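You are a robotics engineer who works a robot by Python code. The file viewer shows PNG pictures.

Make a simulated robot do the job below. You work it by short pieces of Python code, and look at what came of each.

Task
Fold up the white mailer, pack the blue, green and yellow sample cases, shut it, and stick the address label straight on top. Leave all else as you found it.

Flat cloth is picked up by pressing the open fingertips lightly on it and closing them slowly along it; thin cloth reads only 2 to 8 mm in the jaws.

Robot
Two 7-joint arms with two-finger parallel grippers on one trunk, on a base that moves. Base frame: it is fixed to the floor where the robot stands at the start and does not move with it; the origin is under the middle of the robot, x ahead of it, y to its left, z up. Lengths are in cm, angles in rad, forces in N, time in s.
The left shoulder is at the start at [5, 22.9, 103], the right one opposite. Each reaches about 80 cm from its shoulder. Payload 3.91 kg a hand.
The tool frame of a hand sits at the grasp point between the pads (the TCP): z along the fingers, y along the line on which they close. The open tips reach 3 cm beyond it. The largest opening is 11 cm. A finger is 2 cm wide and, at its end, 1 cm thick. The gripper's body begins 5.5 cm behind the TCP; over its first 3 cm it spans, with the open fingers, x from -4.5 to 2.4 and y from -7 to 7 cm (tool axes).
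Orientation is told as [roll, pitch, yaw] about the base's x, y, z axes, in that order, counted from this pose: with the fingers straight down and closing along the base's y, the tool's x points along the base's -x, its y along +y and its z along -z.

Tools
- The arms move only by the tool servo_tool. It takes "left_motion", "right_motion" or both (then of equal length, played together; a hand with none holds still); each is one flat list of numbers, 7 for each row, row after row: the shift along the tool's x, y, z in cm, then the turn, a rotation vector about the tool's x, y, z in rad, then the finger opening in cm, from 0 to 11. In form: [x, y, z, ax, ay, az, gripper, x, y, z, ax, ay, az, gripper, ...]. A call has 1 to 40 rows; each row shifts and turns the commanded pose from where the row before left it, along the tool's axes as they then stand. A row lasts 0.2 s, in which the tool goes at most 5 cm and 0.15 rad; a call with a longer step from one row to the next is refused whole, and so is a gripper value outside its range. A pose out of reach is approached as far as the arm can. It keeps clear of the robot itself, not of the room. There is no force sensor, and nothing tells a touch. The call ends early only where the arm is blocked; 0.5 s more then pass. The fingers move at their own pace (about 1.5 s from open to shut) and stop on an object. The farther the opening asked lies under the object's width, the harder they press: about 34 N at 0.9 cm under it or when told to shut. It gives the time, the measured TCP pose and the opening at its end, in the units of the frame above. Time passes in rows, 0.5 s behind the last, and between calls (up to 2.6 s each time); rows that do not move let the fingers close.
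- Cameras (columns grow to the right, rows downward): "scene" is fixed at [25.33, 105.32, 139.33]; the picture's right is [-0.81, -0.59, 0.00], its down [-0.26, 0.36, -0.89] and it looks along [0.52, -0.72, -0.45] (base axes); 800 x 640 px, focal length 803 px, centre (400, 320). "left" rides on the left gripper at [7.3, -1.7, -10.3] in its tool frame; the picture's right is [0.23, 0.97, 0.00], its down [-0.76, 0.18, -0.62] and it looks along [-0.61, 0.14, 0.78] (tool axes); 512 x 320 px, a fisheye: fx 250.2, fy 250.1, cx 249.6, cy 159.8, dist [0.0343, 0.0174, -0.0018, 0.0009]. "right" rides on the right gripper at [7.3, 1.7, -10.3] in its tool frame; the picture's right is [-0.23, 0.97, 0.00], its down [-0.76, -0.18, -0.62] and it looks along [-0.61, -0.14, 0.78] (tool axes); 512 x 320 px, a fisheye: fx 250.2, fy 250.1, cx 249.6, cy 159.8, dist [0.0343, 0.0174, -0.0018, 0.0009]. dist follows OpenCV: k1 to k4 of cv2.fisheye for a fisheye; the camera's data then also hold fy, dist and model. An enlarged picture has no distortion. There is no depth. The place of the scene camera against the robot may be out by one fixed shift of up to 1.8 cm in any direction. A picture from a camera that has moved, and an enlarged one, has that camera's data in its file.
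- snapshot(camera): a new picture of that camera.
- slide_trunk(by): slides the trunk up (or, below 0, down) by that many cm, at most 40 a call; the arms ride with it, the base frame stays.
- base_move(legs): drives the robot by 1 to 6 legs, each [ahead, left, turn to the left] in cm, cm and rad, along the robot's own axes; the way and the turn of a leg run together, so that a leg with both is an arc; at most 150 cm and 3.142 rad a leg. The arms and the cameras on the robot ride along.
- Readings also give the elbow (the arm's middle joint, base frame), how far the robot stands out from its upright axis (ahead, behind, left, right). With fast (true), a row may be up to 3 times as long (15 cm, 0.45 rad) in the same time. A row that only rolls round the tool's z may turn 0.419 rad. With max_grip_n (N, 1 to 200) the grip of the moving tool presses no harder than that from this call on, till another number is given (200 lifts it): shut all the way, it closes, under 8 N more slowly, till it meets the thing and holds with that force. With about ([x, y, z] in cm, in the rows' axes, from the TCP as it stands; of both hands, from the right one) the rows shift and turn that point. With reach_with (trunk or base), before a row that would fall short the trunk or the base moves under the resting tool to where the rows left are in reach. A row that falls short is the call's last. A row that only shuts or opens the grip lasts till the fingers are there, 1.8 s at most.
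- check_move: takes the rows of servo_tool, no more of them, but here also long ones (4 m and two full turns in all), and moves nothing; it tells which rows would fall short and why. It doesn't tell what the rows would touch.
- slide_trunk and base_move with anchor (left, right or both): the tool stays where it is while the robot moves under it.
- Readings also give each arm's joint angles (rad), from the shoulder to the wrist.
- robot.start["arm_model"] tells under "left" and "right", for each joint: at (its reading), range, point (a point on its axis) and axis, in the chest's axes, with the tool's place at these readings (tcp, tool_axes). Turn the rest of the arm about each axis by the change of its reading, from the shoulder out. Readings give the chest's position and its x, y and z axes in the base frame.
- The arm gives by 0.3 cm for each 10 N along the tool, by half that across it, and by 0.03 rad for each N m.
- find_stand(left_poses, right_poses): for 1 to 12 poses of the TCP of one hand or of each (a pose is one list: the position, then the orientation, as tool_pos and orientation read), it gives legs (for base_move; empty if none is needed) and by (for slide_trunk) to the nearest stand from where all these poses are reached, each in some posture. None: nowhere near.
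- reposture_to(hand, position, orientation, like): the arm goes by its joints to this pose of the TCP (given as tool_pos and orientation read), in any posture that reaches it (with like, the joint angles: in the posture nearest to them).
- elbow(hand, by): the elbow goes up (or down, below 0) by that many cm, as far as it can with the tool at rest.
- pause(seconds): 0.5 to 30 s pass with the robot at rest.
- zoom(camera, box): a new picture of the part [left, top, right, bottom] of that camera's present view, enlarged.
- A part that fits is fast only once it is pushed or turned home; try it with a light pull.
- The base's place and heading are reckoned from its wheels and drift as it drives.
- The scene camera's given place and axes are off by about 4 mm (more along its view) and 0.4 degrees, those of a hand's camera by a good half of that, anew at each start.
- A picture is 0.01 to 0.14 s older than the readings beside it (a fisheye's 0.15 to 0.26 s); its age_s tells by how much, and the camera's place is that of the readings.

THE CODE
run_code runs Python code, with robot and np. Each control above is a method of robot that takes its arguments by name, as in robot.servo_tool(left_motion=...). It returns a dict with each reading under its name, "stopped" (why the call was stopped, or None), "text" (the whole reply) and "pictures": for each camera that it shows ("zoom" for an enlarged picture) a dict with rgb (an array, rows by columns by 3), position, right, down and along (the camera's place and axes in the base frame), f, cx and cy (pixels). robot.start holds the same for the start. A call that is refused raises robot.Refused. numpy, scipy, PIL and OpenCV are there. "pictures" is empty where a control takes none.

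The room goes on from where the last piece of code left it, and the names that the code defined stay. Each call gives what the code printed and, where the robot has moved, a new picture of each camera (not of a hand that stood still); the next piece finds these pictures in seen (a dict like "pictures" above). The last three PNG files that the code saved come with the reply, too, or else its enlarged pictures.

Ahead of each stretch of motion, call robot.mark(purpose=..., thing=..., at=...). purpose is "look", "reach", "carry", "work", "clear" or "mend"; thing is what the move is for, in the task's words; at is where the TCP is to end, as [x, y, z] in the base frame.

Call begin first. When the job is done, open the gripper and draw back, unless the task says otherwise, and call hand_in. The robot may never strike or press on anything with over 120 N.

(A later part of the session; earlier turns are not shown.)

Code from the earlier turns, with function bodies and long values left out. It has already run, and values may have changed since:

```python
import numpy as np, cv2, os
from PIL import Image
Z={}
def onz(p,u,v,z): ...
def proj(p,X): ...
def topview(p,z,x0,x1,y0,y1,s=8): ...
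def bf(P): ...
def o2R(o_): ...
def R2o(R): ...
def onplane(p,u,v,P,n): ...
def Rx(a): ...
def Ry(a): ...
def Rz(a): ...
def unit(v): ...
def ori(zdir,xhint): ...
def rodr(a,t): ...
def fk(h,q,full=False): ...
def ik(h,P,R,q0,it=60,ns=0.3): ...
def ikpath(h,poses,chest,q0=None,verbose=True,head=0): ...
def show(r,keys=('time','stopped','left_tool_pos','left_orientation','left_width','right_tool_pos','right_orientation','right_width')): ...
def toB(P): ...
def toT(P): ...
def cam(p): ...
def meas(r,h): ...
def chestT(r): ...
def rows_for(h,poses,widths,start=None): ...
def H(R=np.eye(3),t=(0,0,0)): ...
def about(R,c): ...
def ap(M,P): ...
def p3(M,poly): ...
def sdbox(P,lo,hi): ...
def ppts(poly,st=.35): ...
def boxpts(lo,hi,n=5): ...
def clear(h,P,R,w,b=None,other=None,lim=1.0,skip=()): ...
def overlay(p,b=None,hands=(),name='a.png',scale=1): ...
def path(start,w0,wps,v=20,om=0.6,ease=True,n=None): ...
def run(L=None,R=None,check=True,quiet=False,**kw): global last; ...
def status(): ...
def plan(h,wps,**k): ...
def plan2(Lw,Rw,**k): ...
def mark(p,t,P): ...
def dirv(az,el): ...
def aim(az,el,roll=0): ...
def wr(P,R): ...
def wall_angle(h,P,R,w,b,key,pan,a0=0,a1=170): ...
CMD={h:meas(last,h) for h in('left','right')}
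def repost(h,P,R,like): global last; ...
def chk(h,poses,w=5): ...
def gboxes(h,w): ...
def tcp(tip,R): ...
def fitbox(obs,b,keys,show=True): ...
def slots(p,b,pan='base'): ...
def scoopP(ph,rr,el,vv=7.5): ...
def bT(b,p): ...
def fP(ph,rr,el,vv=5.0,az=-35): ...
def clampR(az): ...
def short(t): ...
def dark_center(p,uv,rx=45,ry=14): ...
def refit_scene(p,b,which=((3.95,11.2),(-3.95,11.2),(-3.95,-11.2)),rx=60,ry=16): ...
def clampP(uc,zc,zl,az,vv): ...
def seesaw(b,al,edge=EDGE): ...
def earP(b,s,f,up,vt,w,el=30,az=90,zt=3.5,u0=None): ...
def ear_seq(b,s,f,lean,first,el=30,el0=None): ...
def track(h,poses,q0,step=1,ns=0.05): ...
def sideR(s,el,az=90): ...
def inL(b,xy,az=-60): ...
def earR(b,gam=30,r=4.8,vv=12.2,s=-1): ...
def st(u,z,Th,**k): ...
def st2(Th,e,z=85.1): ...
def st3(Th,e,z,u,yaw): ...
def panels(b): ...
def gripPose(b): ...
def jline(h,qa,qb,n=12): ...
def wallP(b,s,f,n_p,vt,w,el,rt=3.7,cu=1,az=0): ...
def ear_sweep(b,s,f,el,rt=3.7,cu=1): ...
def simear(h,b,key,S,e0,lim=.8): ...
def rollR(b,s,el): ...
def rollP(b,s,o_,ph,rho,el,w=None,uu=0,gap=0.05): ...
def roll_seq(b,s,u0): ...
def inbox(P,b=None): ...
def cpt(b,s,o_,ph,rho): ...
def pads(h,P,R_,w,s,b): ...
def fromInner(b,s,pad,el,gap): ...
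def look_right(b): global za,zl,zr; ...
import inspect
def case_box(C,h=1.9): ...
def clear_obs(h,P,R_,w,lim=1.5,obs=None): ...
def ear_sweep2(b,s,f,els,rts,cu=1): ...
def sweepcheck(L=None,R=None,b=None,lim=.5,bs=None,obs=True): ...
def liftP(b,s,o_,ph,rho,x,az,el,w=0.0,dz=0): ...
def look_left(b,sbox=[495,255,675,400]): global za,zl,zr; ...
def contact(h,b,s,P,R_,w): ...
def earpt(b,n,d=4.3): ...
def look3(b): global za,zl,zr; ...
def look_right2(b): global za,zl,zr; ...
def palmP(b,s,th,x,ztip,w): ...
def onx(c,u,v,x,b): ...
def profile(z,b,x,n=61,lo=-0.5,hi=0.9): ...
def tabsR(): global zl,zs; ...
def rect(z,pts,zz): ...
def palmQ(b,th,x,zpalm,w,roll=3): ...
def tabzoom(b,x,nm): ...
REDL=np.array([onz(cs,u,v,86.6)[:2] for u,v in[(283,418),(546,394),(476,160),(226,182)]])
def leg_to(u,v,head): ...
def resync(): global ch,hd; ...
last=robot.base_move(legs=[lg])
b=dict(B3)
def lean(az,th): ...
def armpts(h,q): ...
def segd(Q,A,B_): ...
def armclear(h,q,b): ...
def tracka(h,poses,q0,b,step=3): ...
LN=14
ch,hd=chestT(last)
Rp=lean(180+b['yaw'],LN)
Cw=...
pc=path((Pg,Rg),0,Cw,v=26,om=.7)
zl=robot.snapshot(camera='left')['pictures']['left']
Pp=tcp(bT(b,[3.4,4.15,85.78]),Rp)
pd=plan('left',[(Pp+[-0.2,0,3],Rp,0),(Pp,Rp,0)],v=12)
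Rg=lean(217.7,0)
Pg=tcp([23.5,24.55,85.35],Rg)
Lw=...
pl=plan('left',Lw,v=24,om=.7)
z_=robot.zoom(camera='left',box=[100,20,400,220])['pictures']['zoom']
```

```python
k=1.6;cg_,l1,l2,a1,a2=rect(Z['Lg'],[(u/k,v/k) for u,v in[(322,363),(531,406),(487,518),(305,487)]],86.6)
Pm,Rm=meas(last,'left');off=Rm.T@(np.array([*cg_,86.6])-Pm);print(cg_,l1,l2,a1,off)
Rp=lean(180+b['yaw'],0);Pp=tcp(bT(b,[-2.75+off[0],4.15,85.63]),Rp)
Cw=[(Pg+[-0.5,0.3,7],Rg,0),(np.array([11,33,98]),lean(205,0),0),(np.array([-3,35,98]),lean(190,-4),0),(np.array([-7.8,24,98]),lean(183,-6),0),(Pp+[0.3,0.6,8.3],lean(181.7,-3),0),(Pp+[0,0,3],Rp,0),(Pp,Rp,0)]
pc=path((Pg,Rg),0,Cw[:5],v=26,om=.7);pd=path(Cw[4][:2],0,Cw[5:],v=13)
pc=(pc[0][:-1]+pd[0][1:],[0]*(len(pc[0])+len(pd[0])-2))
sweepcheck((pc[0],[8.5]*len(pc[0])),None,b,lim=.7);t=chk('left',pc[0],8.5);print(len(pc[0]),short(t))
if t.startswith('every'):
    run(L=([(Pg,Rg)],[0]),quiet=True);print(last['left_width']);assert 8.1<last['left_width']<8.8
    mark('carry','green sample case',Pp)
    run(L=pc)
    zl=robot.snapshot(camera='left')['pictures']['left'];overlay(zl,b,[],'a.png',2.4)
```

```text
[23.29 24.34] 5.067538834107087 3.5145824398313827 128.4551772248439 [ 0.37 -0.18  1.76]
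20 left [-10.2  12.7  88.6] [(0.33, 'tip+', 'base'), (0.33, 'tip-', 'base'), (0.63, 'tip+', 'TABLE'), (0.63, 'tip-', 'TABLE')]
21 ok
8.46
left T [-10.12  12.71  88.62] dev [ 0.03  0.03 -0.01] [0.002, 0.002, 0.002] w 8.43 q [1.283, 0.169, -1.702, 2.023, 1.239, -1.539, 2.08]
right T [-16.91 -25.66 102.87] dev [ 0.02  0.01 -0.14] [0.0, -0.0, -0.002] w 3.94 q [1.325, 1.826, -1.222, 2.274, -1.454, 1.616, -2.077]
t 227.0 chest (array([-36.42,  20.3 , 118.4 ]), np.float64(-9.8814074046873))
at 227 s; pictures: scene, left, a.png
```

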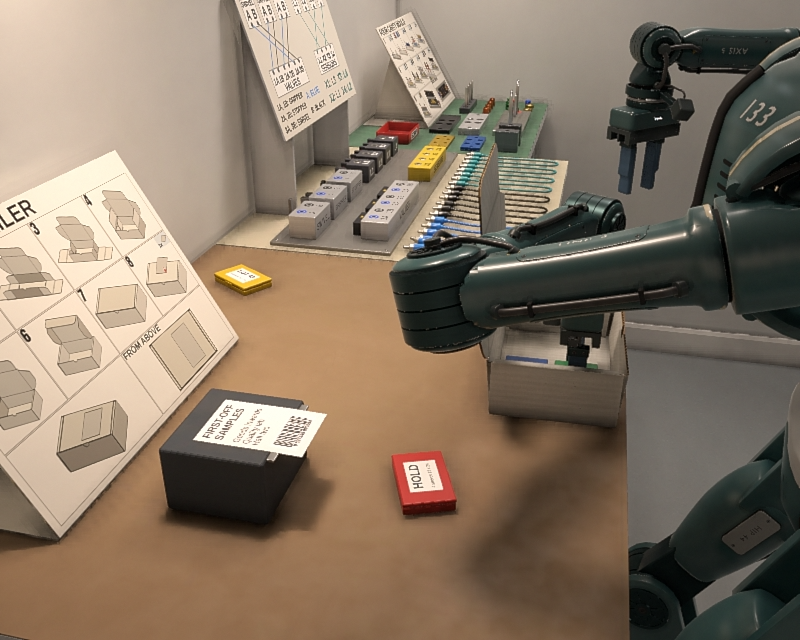

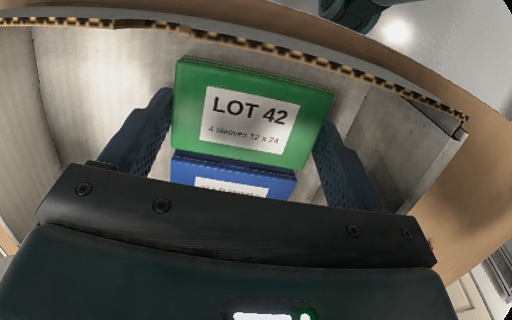

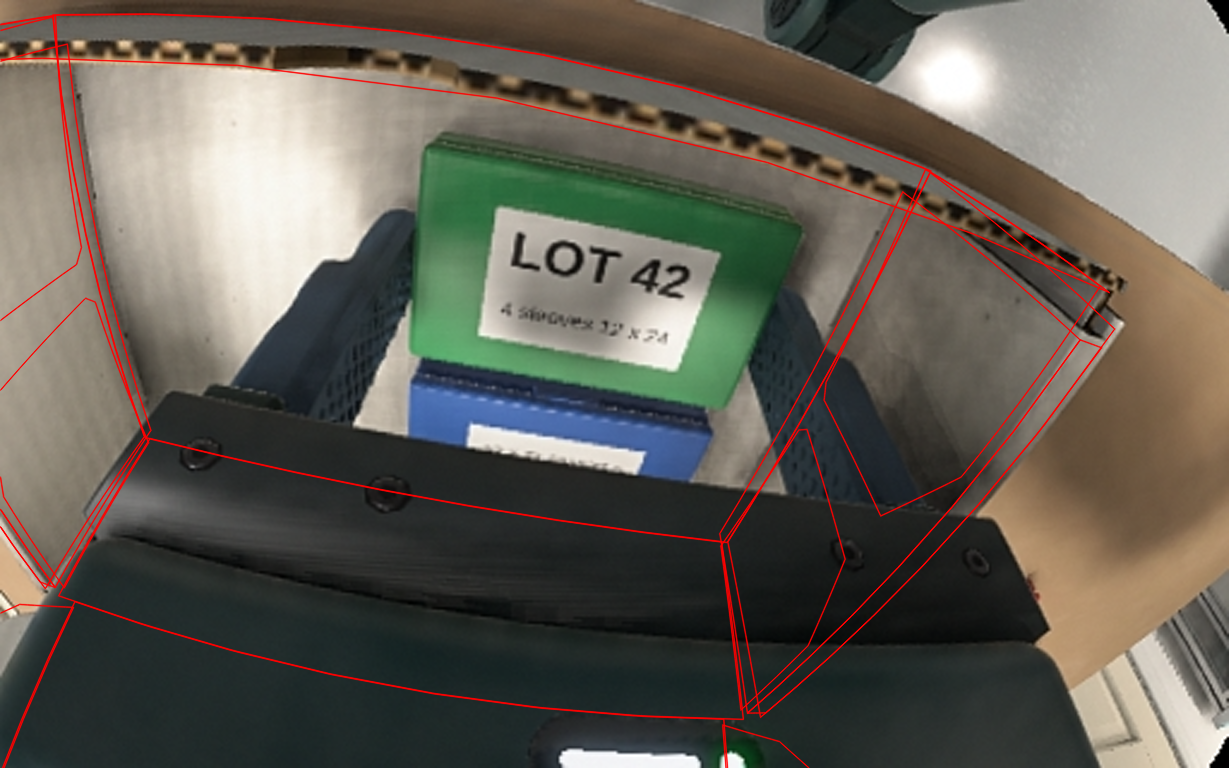

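```python
def rob(x,y,z,c=None,h=None):
    c=ch if c is None else c;h=hd if h is None else h
    p=Rz(h)@np.array([x,y,0.]);return np.array([c[0]+p[0],c[1]+p[1],z])
ch,hd=chestT(last)
Lw=[(Pp+[0.3,0,8.7],lean(181.7,-3),9.3),(np.array([-7.6,24,100]),lean(160,-6),7),(np.array([-3,35,103]),lean(115,-4),5),(rob(31.5,25,106),lean(90+hd,0),4)]
Rw=[(rob(17,-58,100),lean(140+hd,0),4)]
pl=plan('left',Lw,v=22,om=.7);pr=plan('right',Rw,n=len(pl[0]))
sweepcheck(pl,pr,b,lim=.45)
_=tracka('left',pl[0],np.array(last['left_joint angles']),b,4);_=tracka('right',pr[0],np.array(last['right_joint angles']),b,6)
mark('clear','green sample case',Lw[-1][0])
run(L=([(Pp,Rp)],[9.3]),quiet=True)
pl=plan('left',Lw,v=22,om=.7)
run(L=pl,R=pr)
# sweep of the base turn against the box
S1=(ch.copy(),hd);qs={h:np.array(last[h+'_joint angles']) for h in('left','right')};loc={h:(Rz(-hd)@(CMD[h][0]-ch),Rz(-hd)@CMD[h][1]) for h in qs}
for t in np.linspace(0,1,6):
    ch=S1[0]+t*(np.array([-39.5,2.5,S1[0][2]])-S1[0]);hd=S1[1]+t*(40-S1[1])
    print(round(hd),[(np.round(ch+Rz(hd)@loc[h][0]),armclear(h,qs[h],b).min(),clear(h,ch+Rz(hd)@loc[h][0],Rz(hd)@loc[h][1],4,b,lim=4)[:1]) for h in qs])
ch,hd=S1
```

```text
0 [-10.  13.  89.] [ 1.3   0.17 -1.7   2.03  1.25 -1.54  2.09] 0.0 elb [  2.  40. 110.] [9.6 8.6 2.5 6.7]
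4 [-10.  13.  94.] [ 1.41  0.17 -1.63  2.06  1.41 -1.56  2.09] 0.0 elb [  3.  40. 113.] [11.2 10.2  3.   6.6]
8 [-10.  14.  98.] [ 1.52  0.23 -1.57  2.1   1.58 -1.56  1.96] 0.0 elb [  3.  42. 117.] [14.9 14.   4.   5.9]
12 [ -6.  28. 101.] [ 1.62  0.74 -1.56  2.35  1.72 -1.61  1.2 ] 0.0 elb [ -0.  57. 120.] [26.1 28.1  8.3  8.1]
16 [ -3.  35. 103.] [ 1.7   0.99 -1.57  2.37  1.73 -1.66  0.46] 0.0 elb [ -5.  63. 121.] [29.2 34.8 13.3 13.1]
20 [ -1.  39. 105.] [ 1.77  1.18 -1.55  2.35  1.77 -1.68 -0.25] 0.0 elb [-10.  67. 121.] [30.1 39.3 18.6 18.4]
22 [ -1.  40. 106.] [ 1.79  1.21 -1.55  2.34  1.79 -1.68 -0.43] 0.0 elb [-11.  68. 121.] [30.2 40.1 19.9 19.7]
0 [-17. -26. 103.] [ 1.31  1.84 -1.22  2.27 -1.46  1.61 -2.1 ] 0.0 elb [-47. -32. 121.] [32.4 49.7 27.  26.8]
6 [-21. -30. 102.] [ 1.25  2.   -1.24  2.23 -1.45  1.51 -2.27] 0.0 elb [-51. -30. 123.] [32.4 52.9 31.  30.8]
12 [-24. -34. 101.] [ 1.21  2.12 -1.3   2.15 -1.44  1.43 -2.45] 0.0 elb [-53. -28. 124.] [32.4 55.2 35.4 35.2]
18 [-28. -38. 100.] [ 1.2   2.2  -1.37  2.04 -1.43  1.38 -2.61] 0.0 elb [-55. -26. 125.] [32.4 56.5 40.  39.8]
22 [-30. -40. 100.] [ 1.21  2.22 -1.41  1.97 -1.42  1.37 -2.7 ] 0.0 elb [-56. -26. 125.] [32.4 56.8 42.5 42.3]
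left T [ -1.01  39.46 106.11] dev [ 0.08 -0.06  0.11] [0.001, 0.001, 0.005] w 4.01 q [1.457, 1.185, -1.171, 2.337, 1.747, -1.813, -0.405]
right T [-29.66 -39.66 100.05] dev [-0.04  0.1   0.05] [0.002, -0.005, 0.0] w 3.94 q [1.325, 2.22, -1.454, 1.974, -1.463, 1.435, -2.688]
t 232.5 chest (array([-36.34,  20.21, 118.34]), np.float64(-9.8814074046873))
-10 [(array([ -1.,  40., 106.]), np.float64(19.7), []), (array([-30., -40., 100.]), np.float64(32.4), [])]
0 [(array([ -6.,  42., 106.]), np.float64(22.6), []), (array([-20., -41., 100.]), np.float64(29.4), [])]
10 [(array([-11.,  43., 106.]), np.float64(25.2), []), (array([-11., -41., 100.]), np.float64(26.7), [])]
20 [(array([-17.,  44., 106.]), np.float64(28.6), []), (array([ -2., -39., 100.]), np.float64(24.3), [])]
30 [(array([-24.,  43., 106.]), np.float64(32.6), []), (array([  5., -36., 100.]), np.float64(22.3), [])]
40 [(array([-31.,  42., 106.]), np.float64(37.2), []), (array([ 11., -31., 100.]), np.float64(20.6), [])]
at 233 s; pictures: scene, right, left
```

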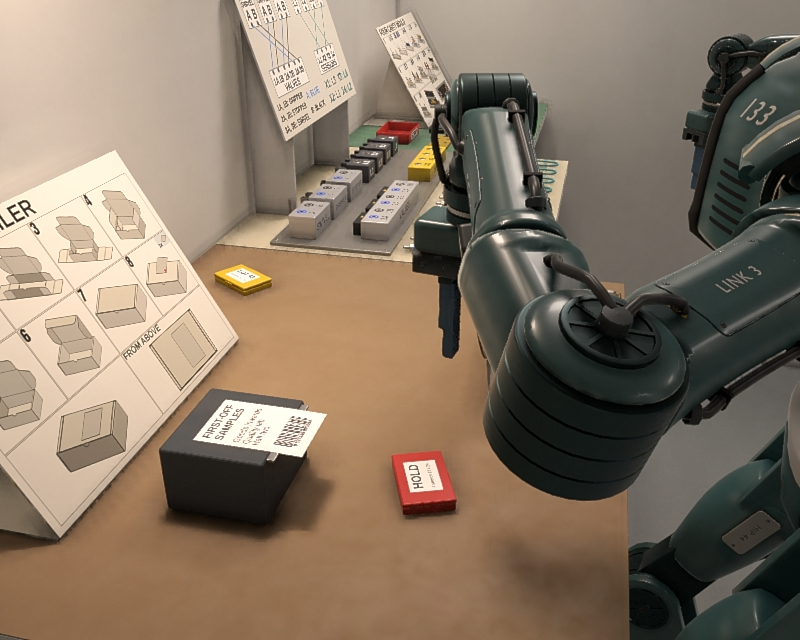

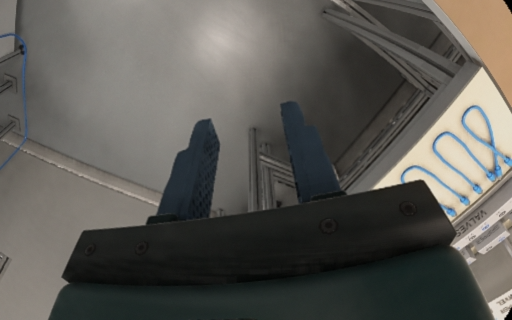

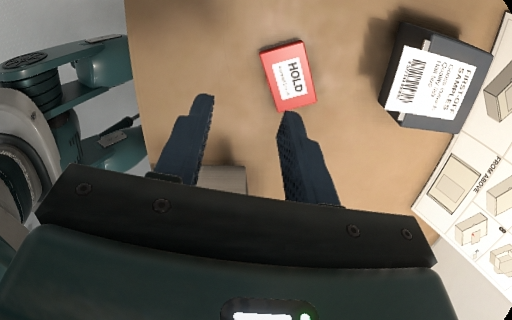

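```python
Z['Llab2']=robot.zoom(camera='left',box=[372,12,502,142])['pictures']['zoom'];overlay(Z['Llab2'],None,[],'a.png',1.8)
Z['Lred2']=robot.zoom(camera='left',box=[240,25,340,125])['pictures']['zoom'];overlay(Z['Lred2'],None,[],'b.png',1.6)
Z['hip']=robot.zoom(camera='left',box=[0,20,150,200])['pictures']['zoom'];overlay(Z['hip'],None,[],'c.png',1.8)
Ls=robot.snapshot(camera='left')['pictures']['left'];cl=cam(Ls)
cS=cam(robot.snapshot(camera='scene')['pictures']['scene'])
for nm,(u,v) in [('hip disc',(26,60)),('plate front-top',(60,62)),('pelvis front',(62,140))]:
    print(nm,[np.round(Rz(-hd)@(onz(cl,u,v,z)-ch*[1,1,0]),1) for z in(82,86,90,94)])
```

```text
hip disc [array([-6. , 17.9, 82. ]), array([-1.8, 19.6, 86. ]), array([ 2.3, 21.2, 90. ]), array([ 6.4, 22.9, 94. ])]
plate front-top [array([ 1.8, 18.1, 82. ]), array([ 5. , 19.7, 86. ]), array([ 8.3, 21.4, 90. ]), array([11.5, 23. , 94. ])]
pelvis front [array([-1. ,  1.9, 82. ]), array([ 2.5,  5.4, 86. ]), array([ 6.1,  8.9, 90. ]), array([ 9.7, 12.4, 94. ])]
at 233 s; pictures: a.png, b.png, c.png
```

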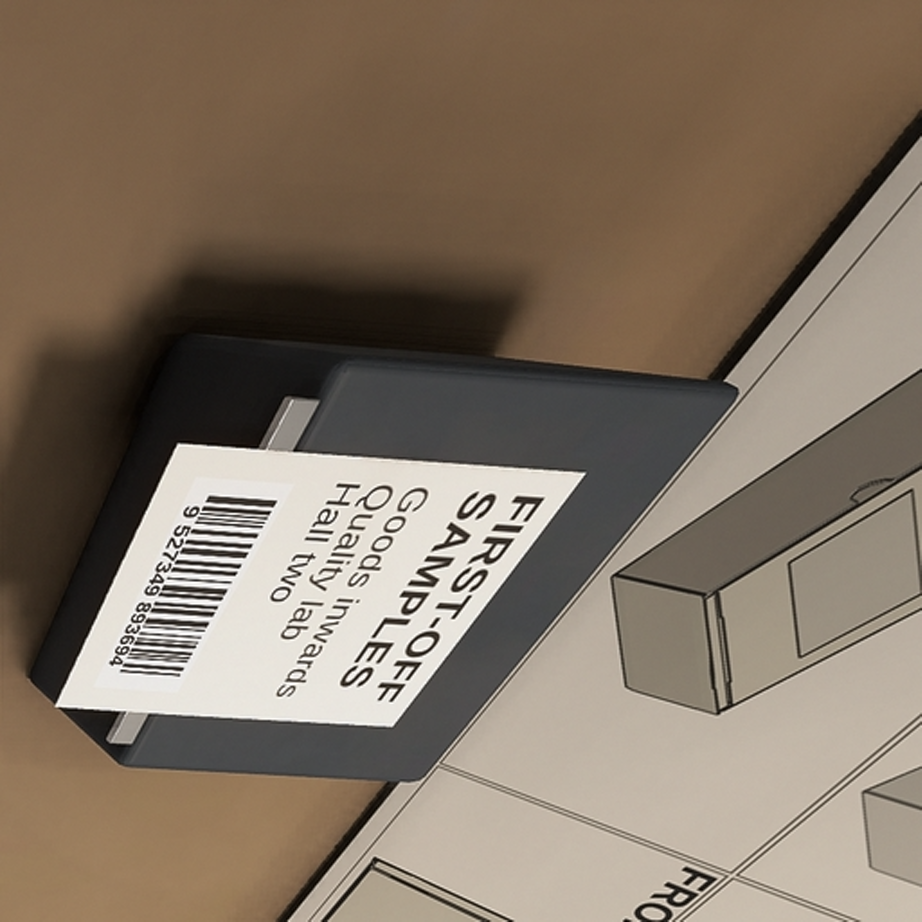

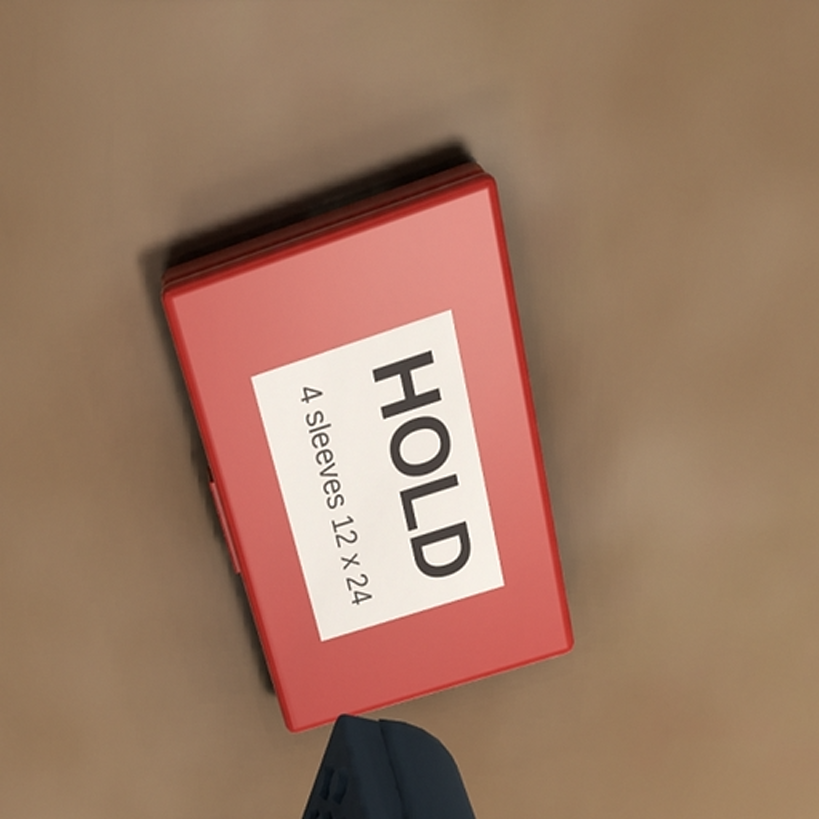

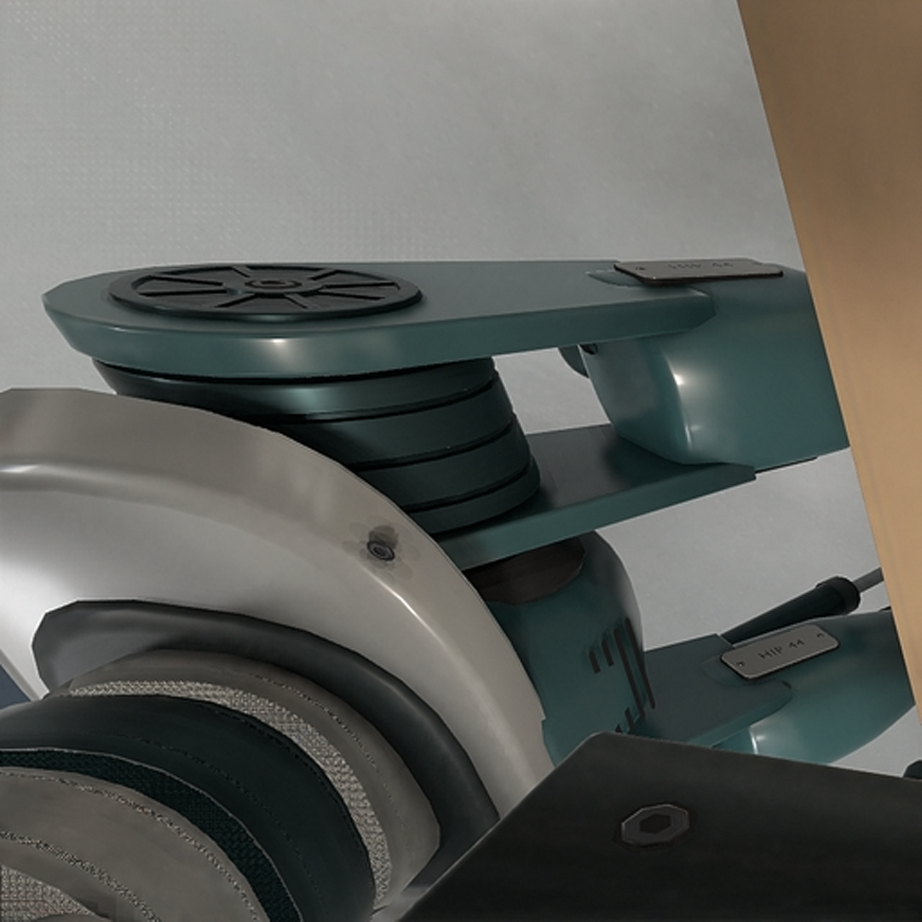

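```python
k=1.6;print('red by L',[np.round(onz(cam(Z['Lred2']),u/k,v/k,86.6)[:2]-r_,2) for (u,v),r_ in zip([(452,310),(251,377),(322,640),(504,585)],REDL)])
lg=leg_to(-39,2.5,40);print(lg)
mark('reach','yellow sample case',[11.5,-31,100])
last=robot.base_move(legs=[lg]);print(last['stopped']);resync()
Z['Rlead']=robot.zoom(camera='right',box=[120,0,400,220])['pictures']['zoom'];overlay(Z['Rlead'],None,[],'a.png',2)
Z['ld2']=robot.zoom(camera='scene',box=[395,200,535,312])['pictures']['zoom'];overlay(Z['ld2'],None,[('right',*CMD['right'],3.94)],'b.png',1.3)
```

```text
red by L [array([-0.52, -0.23]), array([-0.52, -0.23]), array([-0.51, -0.2 ]), array([-0.54, -0.22])]
[-7.777797384030851, -16.971578464380567, 0.870594794740473]
None
left T [-31.05  42.25 106.18] dev [0. 0. 0.] [0.0, 0.0, 0.0] w 4.01 q [1.457, 1.185, -1.171, 2.337, 1.747, -1.815, -0.405]
right T [ 10.02 -31.44  99.98] dev [0. 0. 0.] [0.0, 0.0, 0.0] w 3.94 q [1.325, 2.22, -1.454, 1.976, -1.463, 1.435, -2.686]
t 235.3 chest (array([-39.67,   2.75, 118.58]), np.float64(39.392962976563496))
at 235 s; pictures: scene, right, left, a.png, b.png
```

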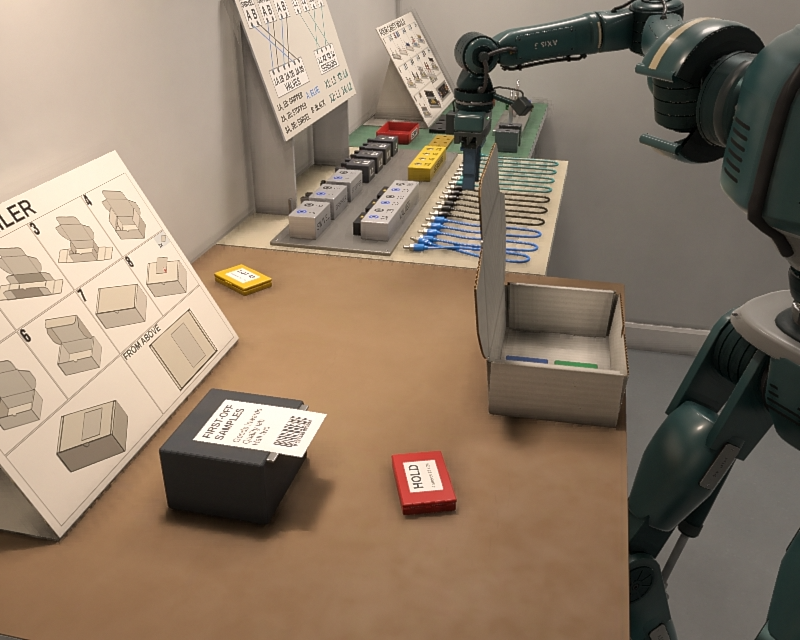

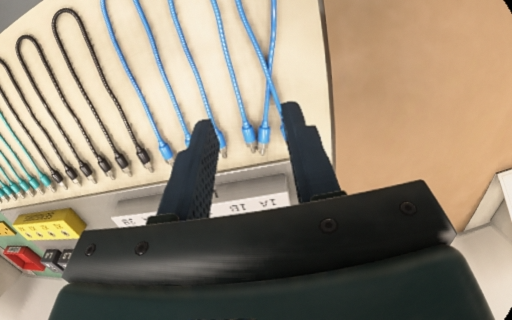

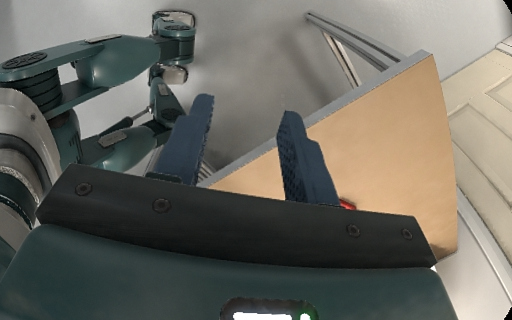

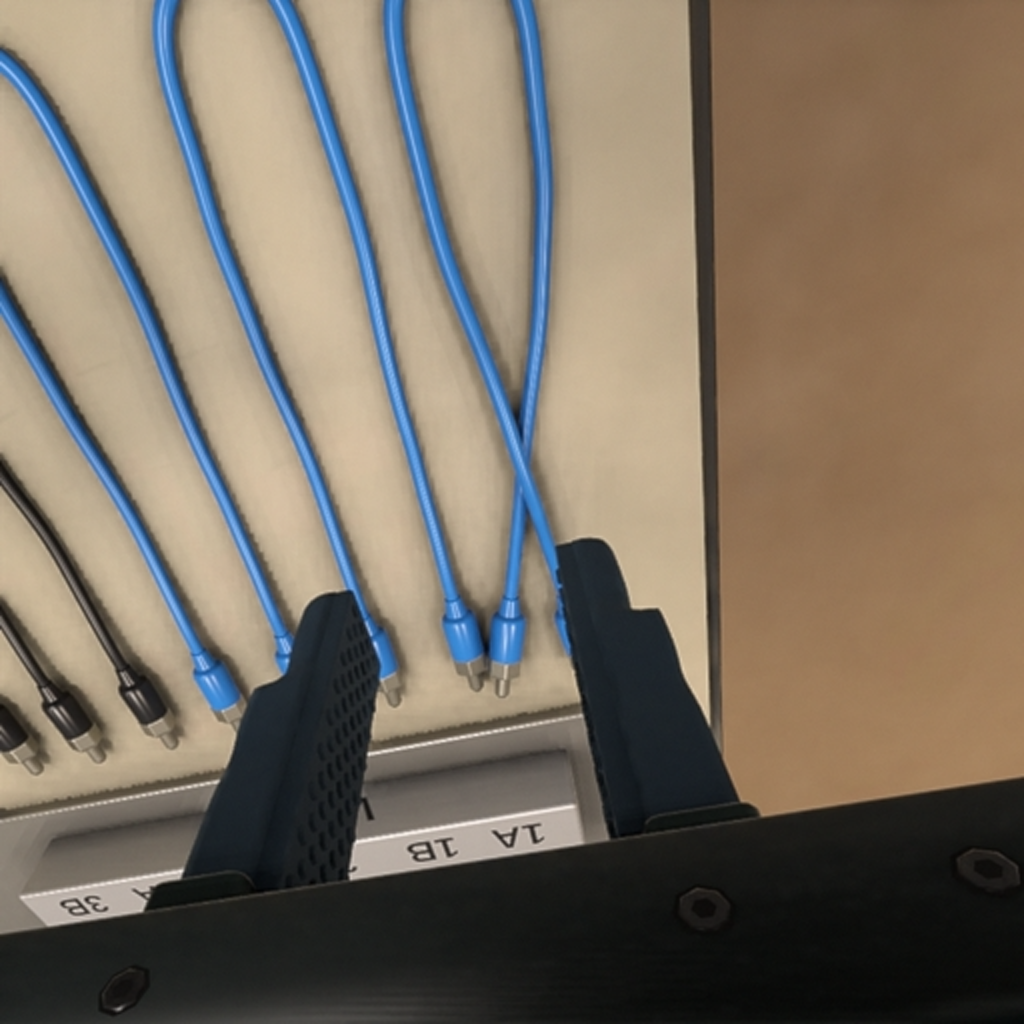

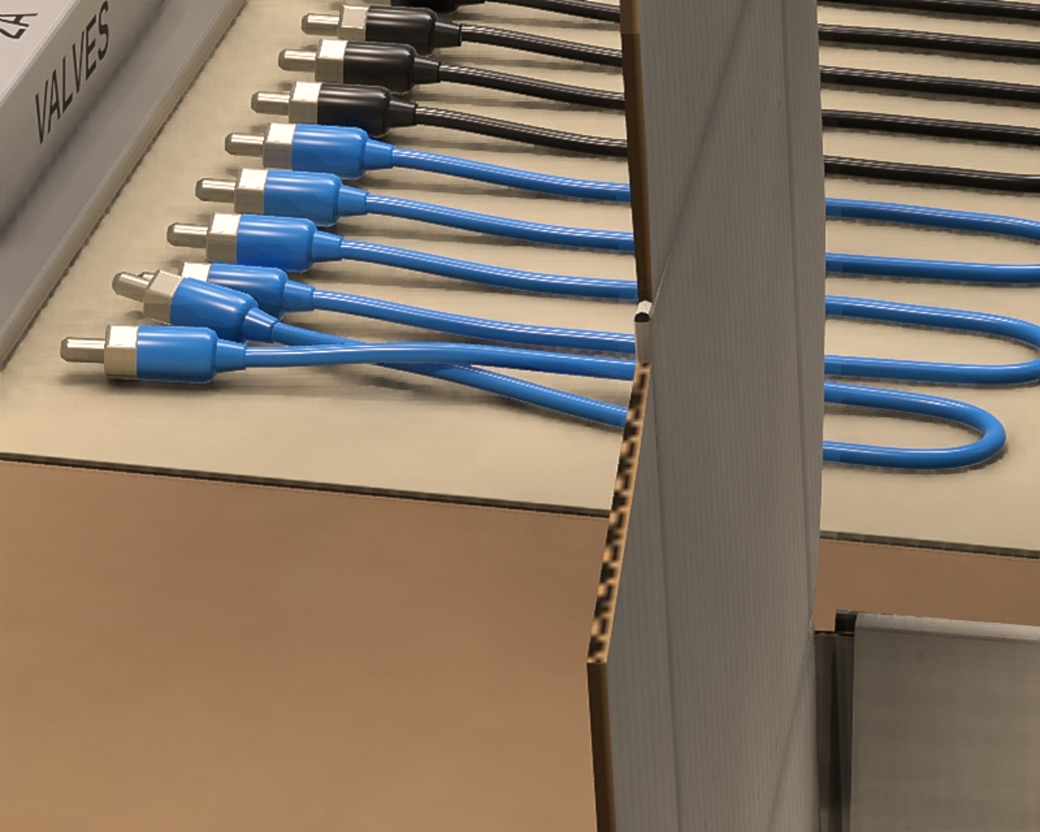

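```python
Z['Rlead2']=robot.zoom(camera='right',box=[215,50,315,170])['pictures']['zoom'];overlay(Z['Rlead2'],None,[],'a.png',2)
cr=cam(Z['Rlead']);k=2
def topview(z,u0,u1,v0,v1,zz,s=30,name='b.png',grid=1):
    c=cam(z);U,V=np.meshgrid(np.arange(u1,u0,-1/s),np.arange(v1,v0,-1/s),indexing='ij')
    uv=proj(c,np.c_[U.ravel(),V.ravel(),np.full(U.size,zz)]).astype(np.float32)
    im=cv2.remap(z['rgb'],uv[:,0].reshape(U.shape),uv[:,1].reshape(U.shape),cv2.INTER_CUBIC).copy()
    for u in range(int(np.ceil(u0)),int(u1)+1,grid):
        y=int((u1-u)*s);cv2.line(im,(0,y),(12,y),(255,0,0),1);cv2.putText(im,str(u),(14,y+4),0,.38,(255,0,0),1)
    for v in range(int(np.ceil(v0)),int(v1)+1,grid):
        x=int((v1-v)*s);cv2.line(im,(x,0),(x,12),(255,0,0),1);cv2.putText(im,str(v),(x-14,24),0,.36,(255,0,0),1)
    if name:Image.fromarray(im).save(name)
    return im
topview(Z['Rlead'],0,26,-42,-21,85.55,38,'b.png')
i1=topview(Z['e'],-4,24,-40,-22,85.6,30,None);i2=topview(Z['ld2'],-4,24,-40,-22,85.6,30,None);Image.fromarray(np.hstack([i1,i2])).save('c.png')
```

```text
at 235 s; pictures: a.png, b.png, c.png
```

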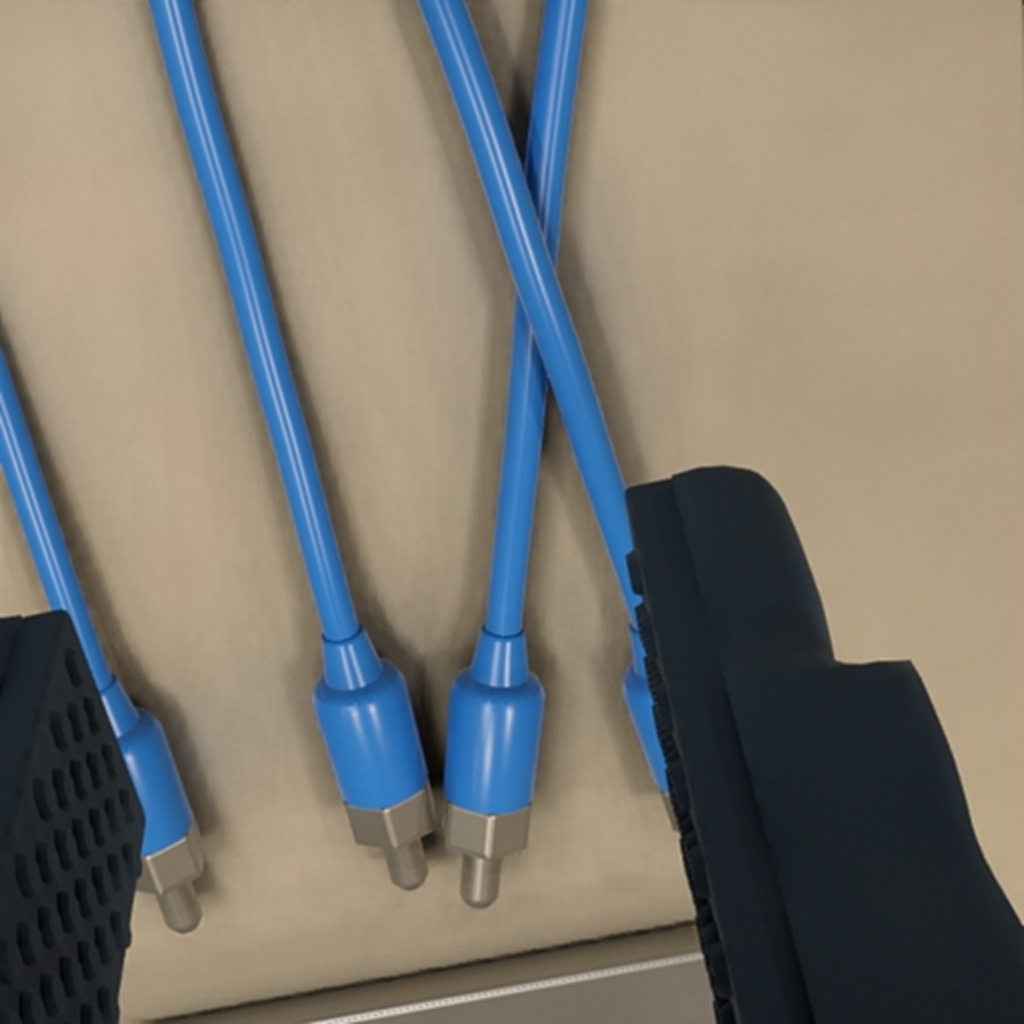

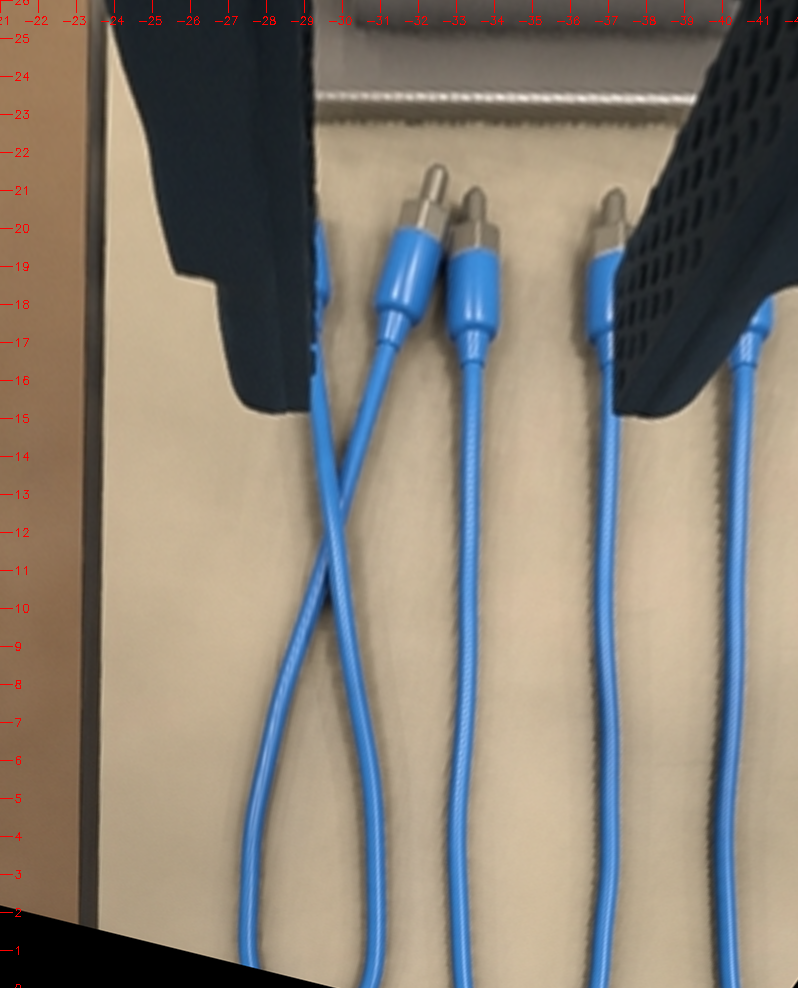

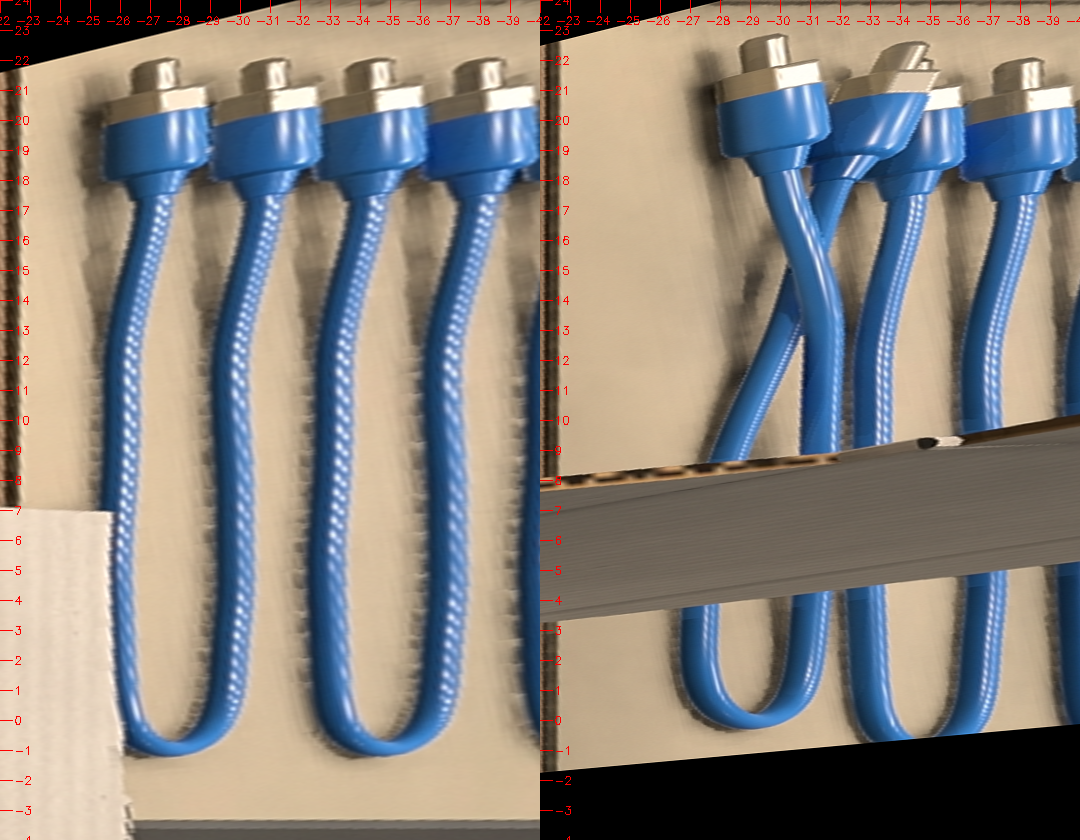

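```python
Rm1=lean(168,0);Pm1=np.array([16.3,-31.1,90.2])
pr=plan('right',[(Pm1+[-1,0,3],Rm1,1.4),(Pm1,Rm1,1.15)],v=14)
mark('mend','blue lead',Pm1)
run(R=pr)
Z['Rl3']=robot.zoom(camera='right',box=[190,30,320,170])['pictures']['zoom'];overlay(Z['Rl3'],None,[('right',*meas(last,'right'),last['right_width'])],'a.png',2)
im=topview(Z['Rl3'],10,22,-37,-25,85.6,70,None)
def foot(im,P,R_,w,u1,v1,s):
    t=P+3*R_[:,2]
    for k_ in(1,-1):
        Q=np.array([t+R_[:,0]*x+R_[:,1]*k_*(w/2+y) for x,y in[(-1.03,0),(1.03,0),(1.03,1.05),(-1.03,1.05)]])
        cv2.polylines(im,[np.c_[(v1-Q[:,1])*s,(u1-Q[:,0])*s].astype(np.int32)],True,(0,255,0),1,cv2.LINE_AA)
foot(im,*meas(last,'right'),last['right_width'],22,-25,70);Image.fromarray(im).save('b.png')
```

```text
left T [-31.04  42.25 106.17] dev [ 0.01 -0.   -0.01] [0.002, 0.0, 0.002] w 4.01 q [1.464, 1.182, -1.166, 2.334, 1.758, -1.822, -0.403]
right T [ 16.29 -30.91  90.25] dev [-0.01  0.19  0.05] [-0.0, -0.002, -0.001] w 1.17 q [1.264, 1.953, -1.672, 1.71, -1.506, 1.169, -2.508]
t 237.3 chest (array([-39.6 ,   2.86, 118.04]), np.float64(39.392962976563496))
at 237 s; pictures: scene, right, a.png, b.png
```

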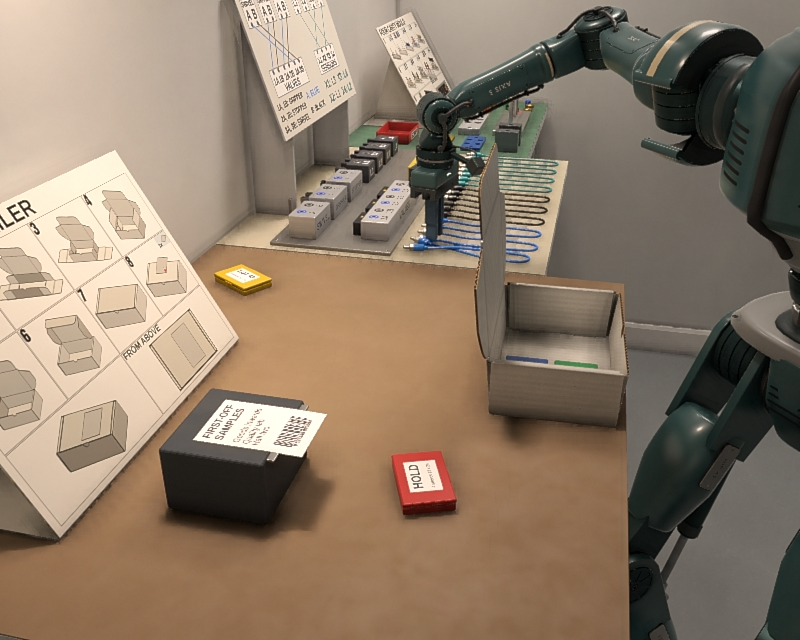

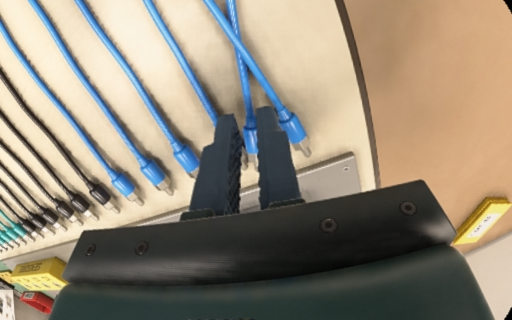

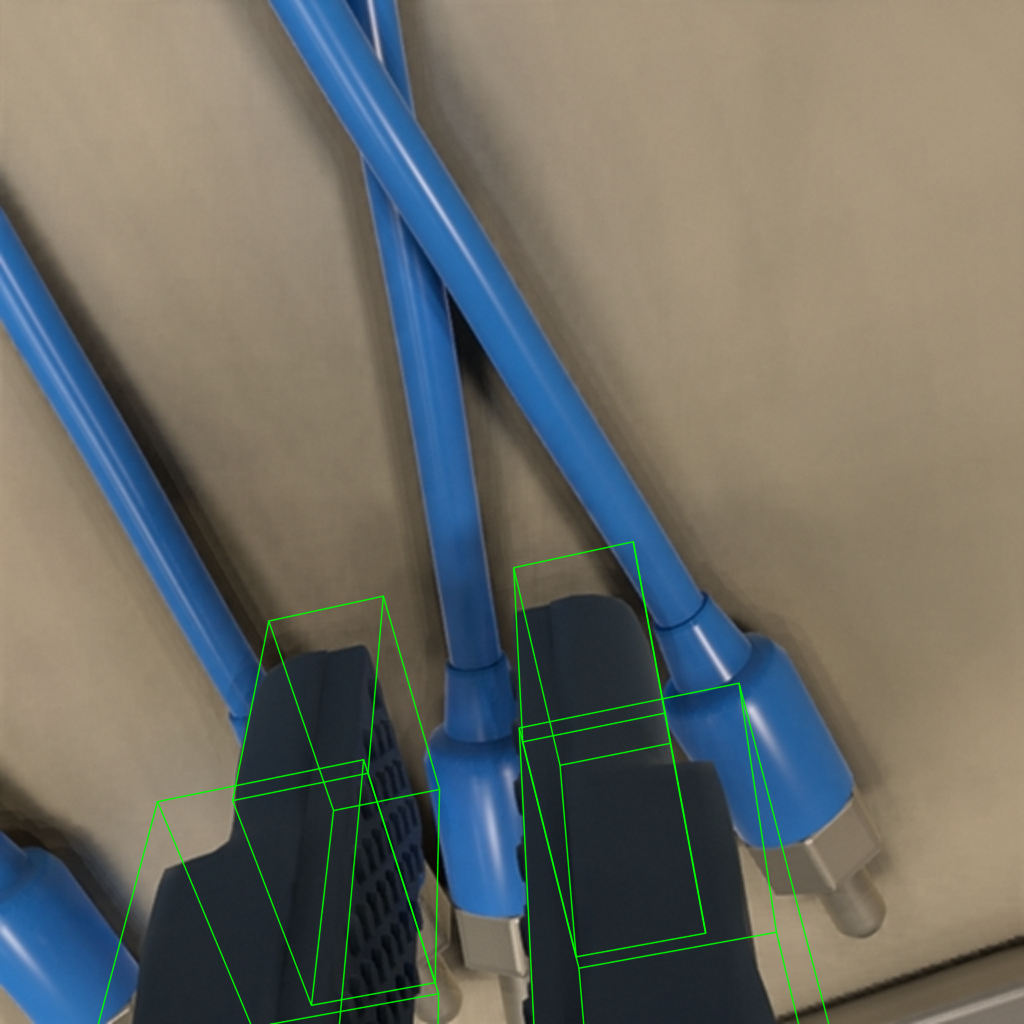

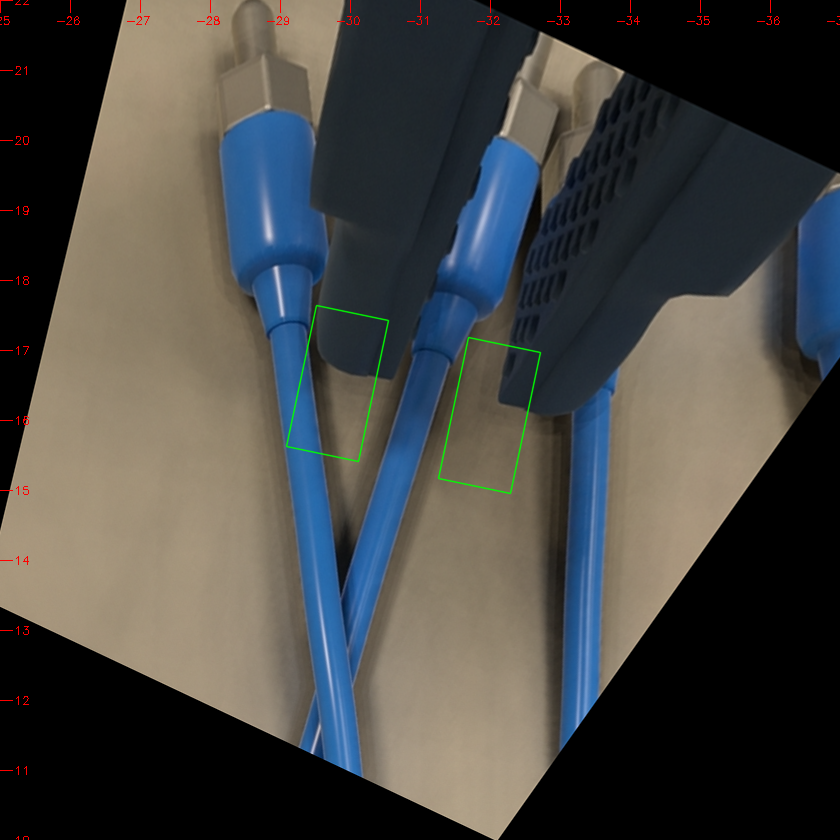

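```python
Pa=np.array([16.35,-31.22,88.25]);Rm2=lean(181,0);Pb=np.array([15.7,-26.2,88.3])
mark('mend','blue lead',Pb)
pr=plan('right',[(Pa,Rm1,1.15)],n=4,ease=False)
run(R=(pr[0]+[(Pa,Rm1)],pr[1]+[0.55]))
z_=robot.zoom(camera='right',box=[190,30,320,170])['pictures']['zoom'];overlay(z_,None,[],'a.png',1.6)
```

```text
left T [-31.06  42.24 106.17] dev [-0.01 -0.01 -0.01] [0.001, -0.0, 0.002] w 4.01 q [1.464, 1.182, -1.166, 2.334, 1.758, -1.822, -0.403]
right T [ 16.37 -31.11  88.31] dev [0.02 0.11 0.06] [0.002, -0.002, -0.0] w 0.71 q [1.248, 1.927, -1.719, 1.682, -1.501, 1.108, -2.515]
t 239.0 chest (array([-39.6 ,   2.86, 118.04]), np.float64(39.392962976563496))
at 239 s; pictures: scene, right, a.png
```

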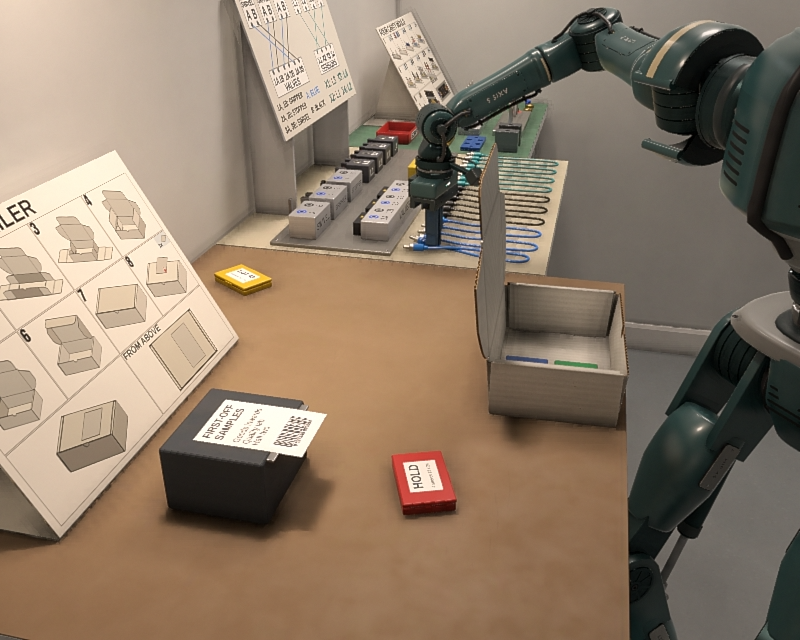

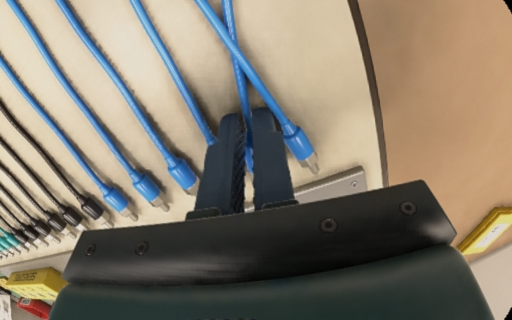

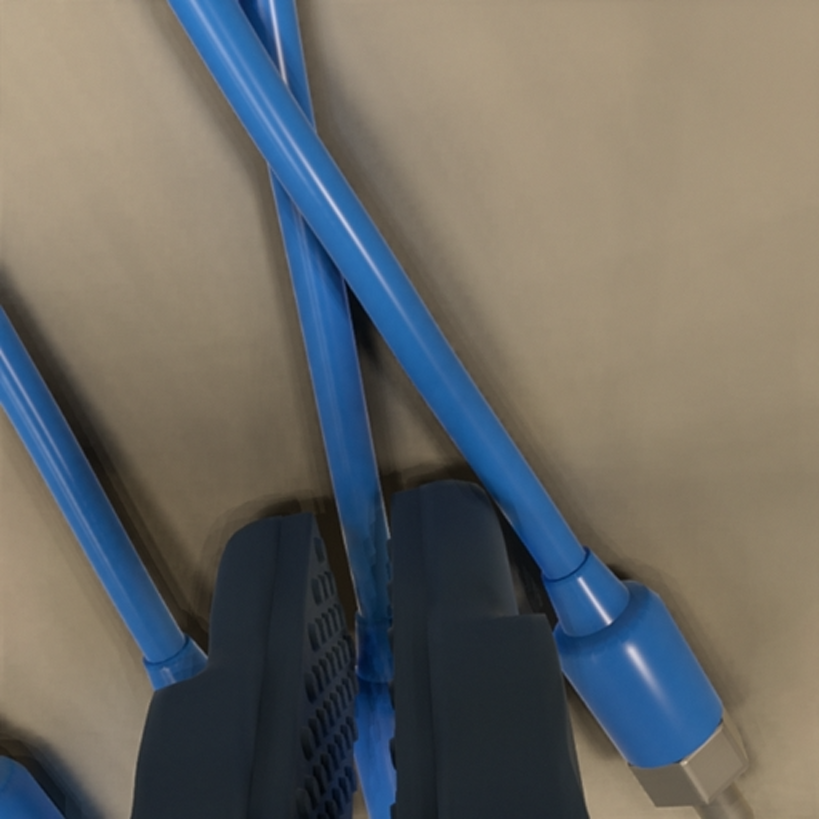

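```python
mark('mend','blue lead',Pb)
pr=plan('right',[(Pb,Rm2,0.55)],v=5)
run(R=pr,quiet=True)
Rm3=lean(193,0);Ph_=np.array([17.3,-24.3,91.3])
pr=plan('right',[(Pb+[0,0,0.1],Rm2,1.1),(Pb+[0,0,2.2],Rm2,1.15),(Ph_,Rm3,2.6)],v=8)
run(R=pr)
Z['Rl4']=robot.zoom(camera='right',box=[150,10,350,190])['pictures']['zoom'];overlay(Z['Rl4'],None,[],'a.png',2)
im=topview(Z['Rl4'],10,23,-35,-19,85.6,60,None);foot(im,*meas(last,'right'),last['right_width'],23,-19,60);Image.fromarray(im).save('b.png')
z_=robot.zoom(camera='scene',box=[395,215,485,287])['pictures']['zoom'];overlay(z_,None,[],'c.png',1.2)
```

```text
left T [-31.04  42.24 106.17] dev [ 0.01 -0.01 -0.01] [0.0, 0.0, 0.0] w 4.01 q [1.464, 1.182, -1.166, 2.334, 1.758, -1.822, -0.403]
right T [ 17.38 -24.22  91.37] dev [0.08 0.08 0.07] [0.003, -0.002, -0.001] w 2.64 q [1.234, 1.845, -1.569, 1.787, -1.552, 1.232, -2.742]
t 242.7 chest (array([-39.6 ,   2.86, 118.04]), np.float64(39.392962976563496))
at 243 s; pictures: scene, right, a.png, b.png, c.png
```

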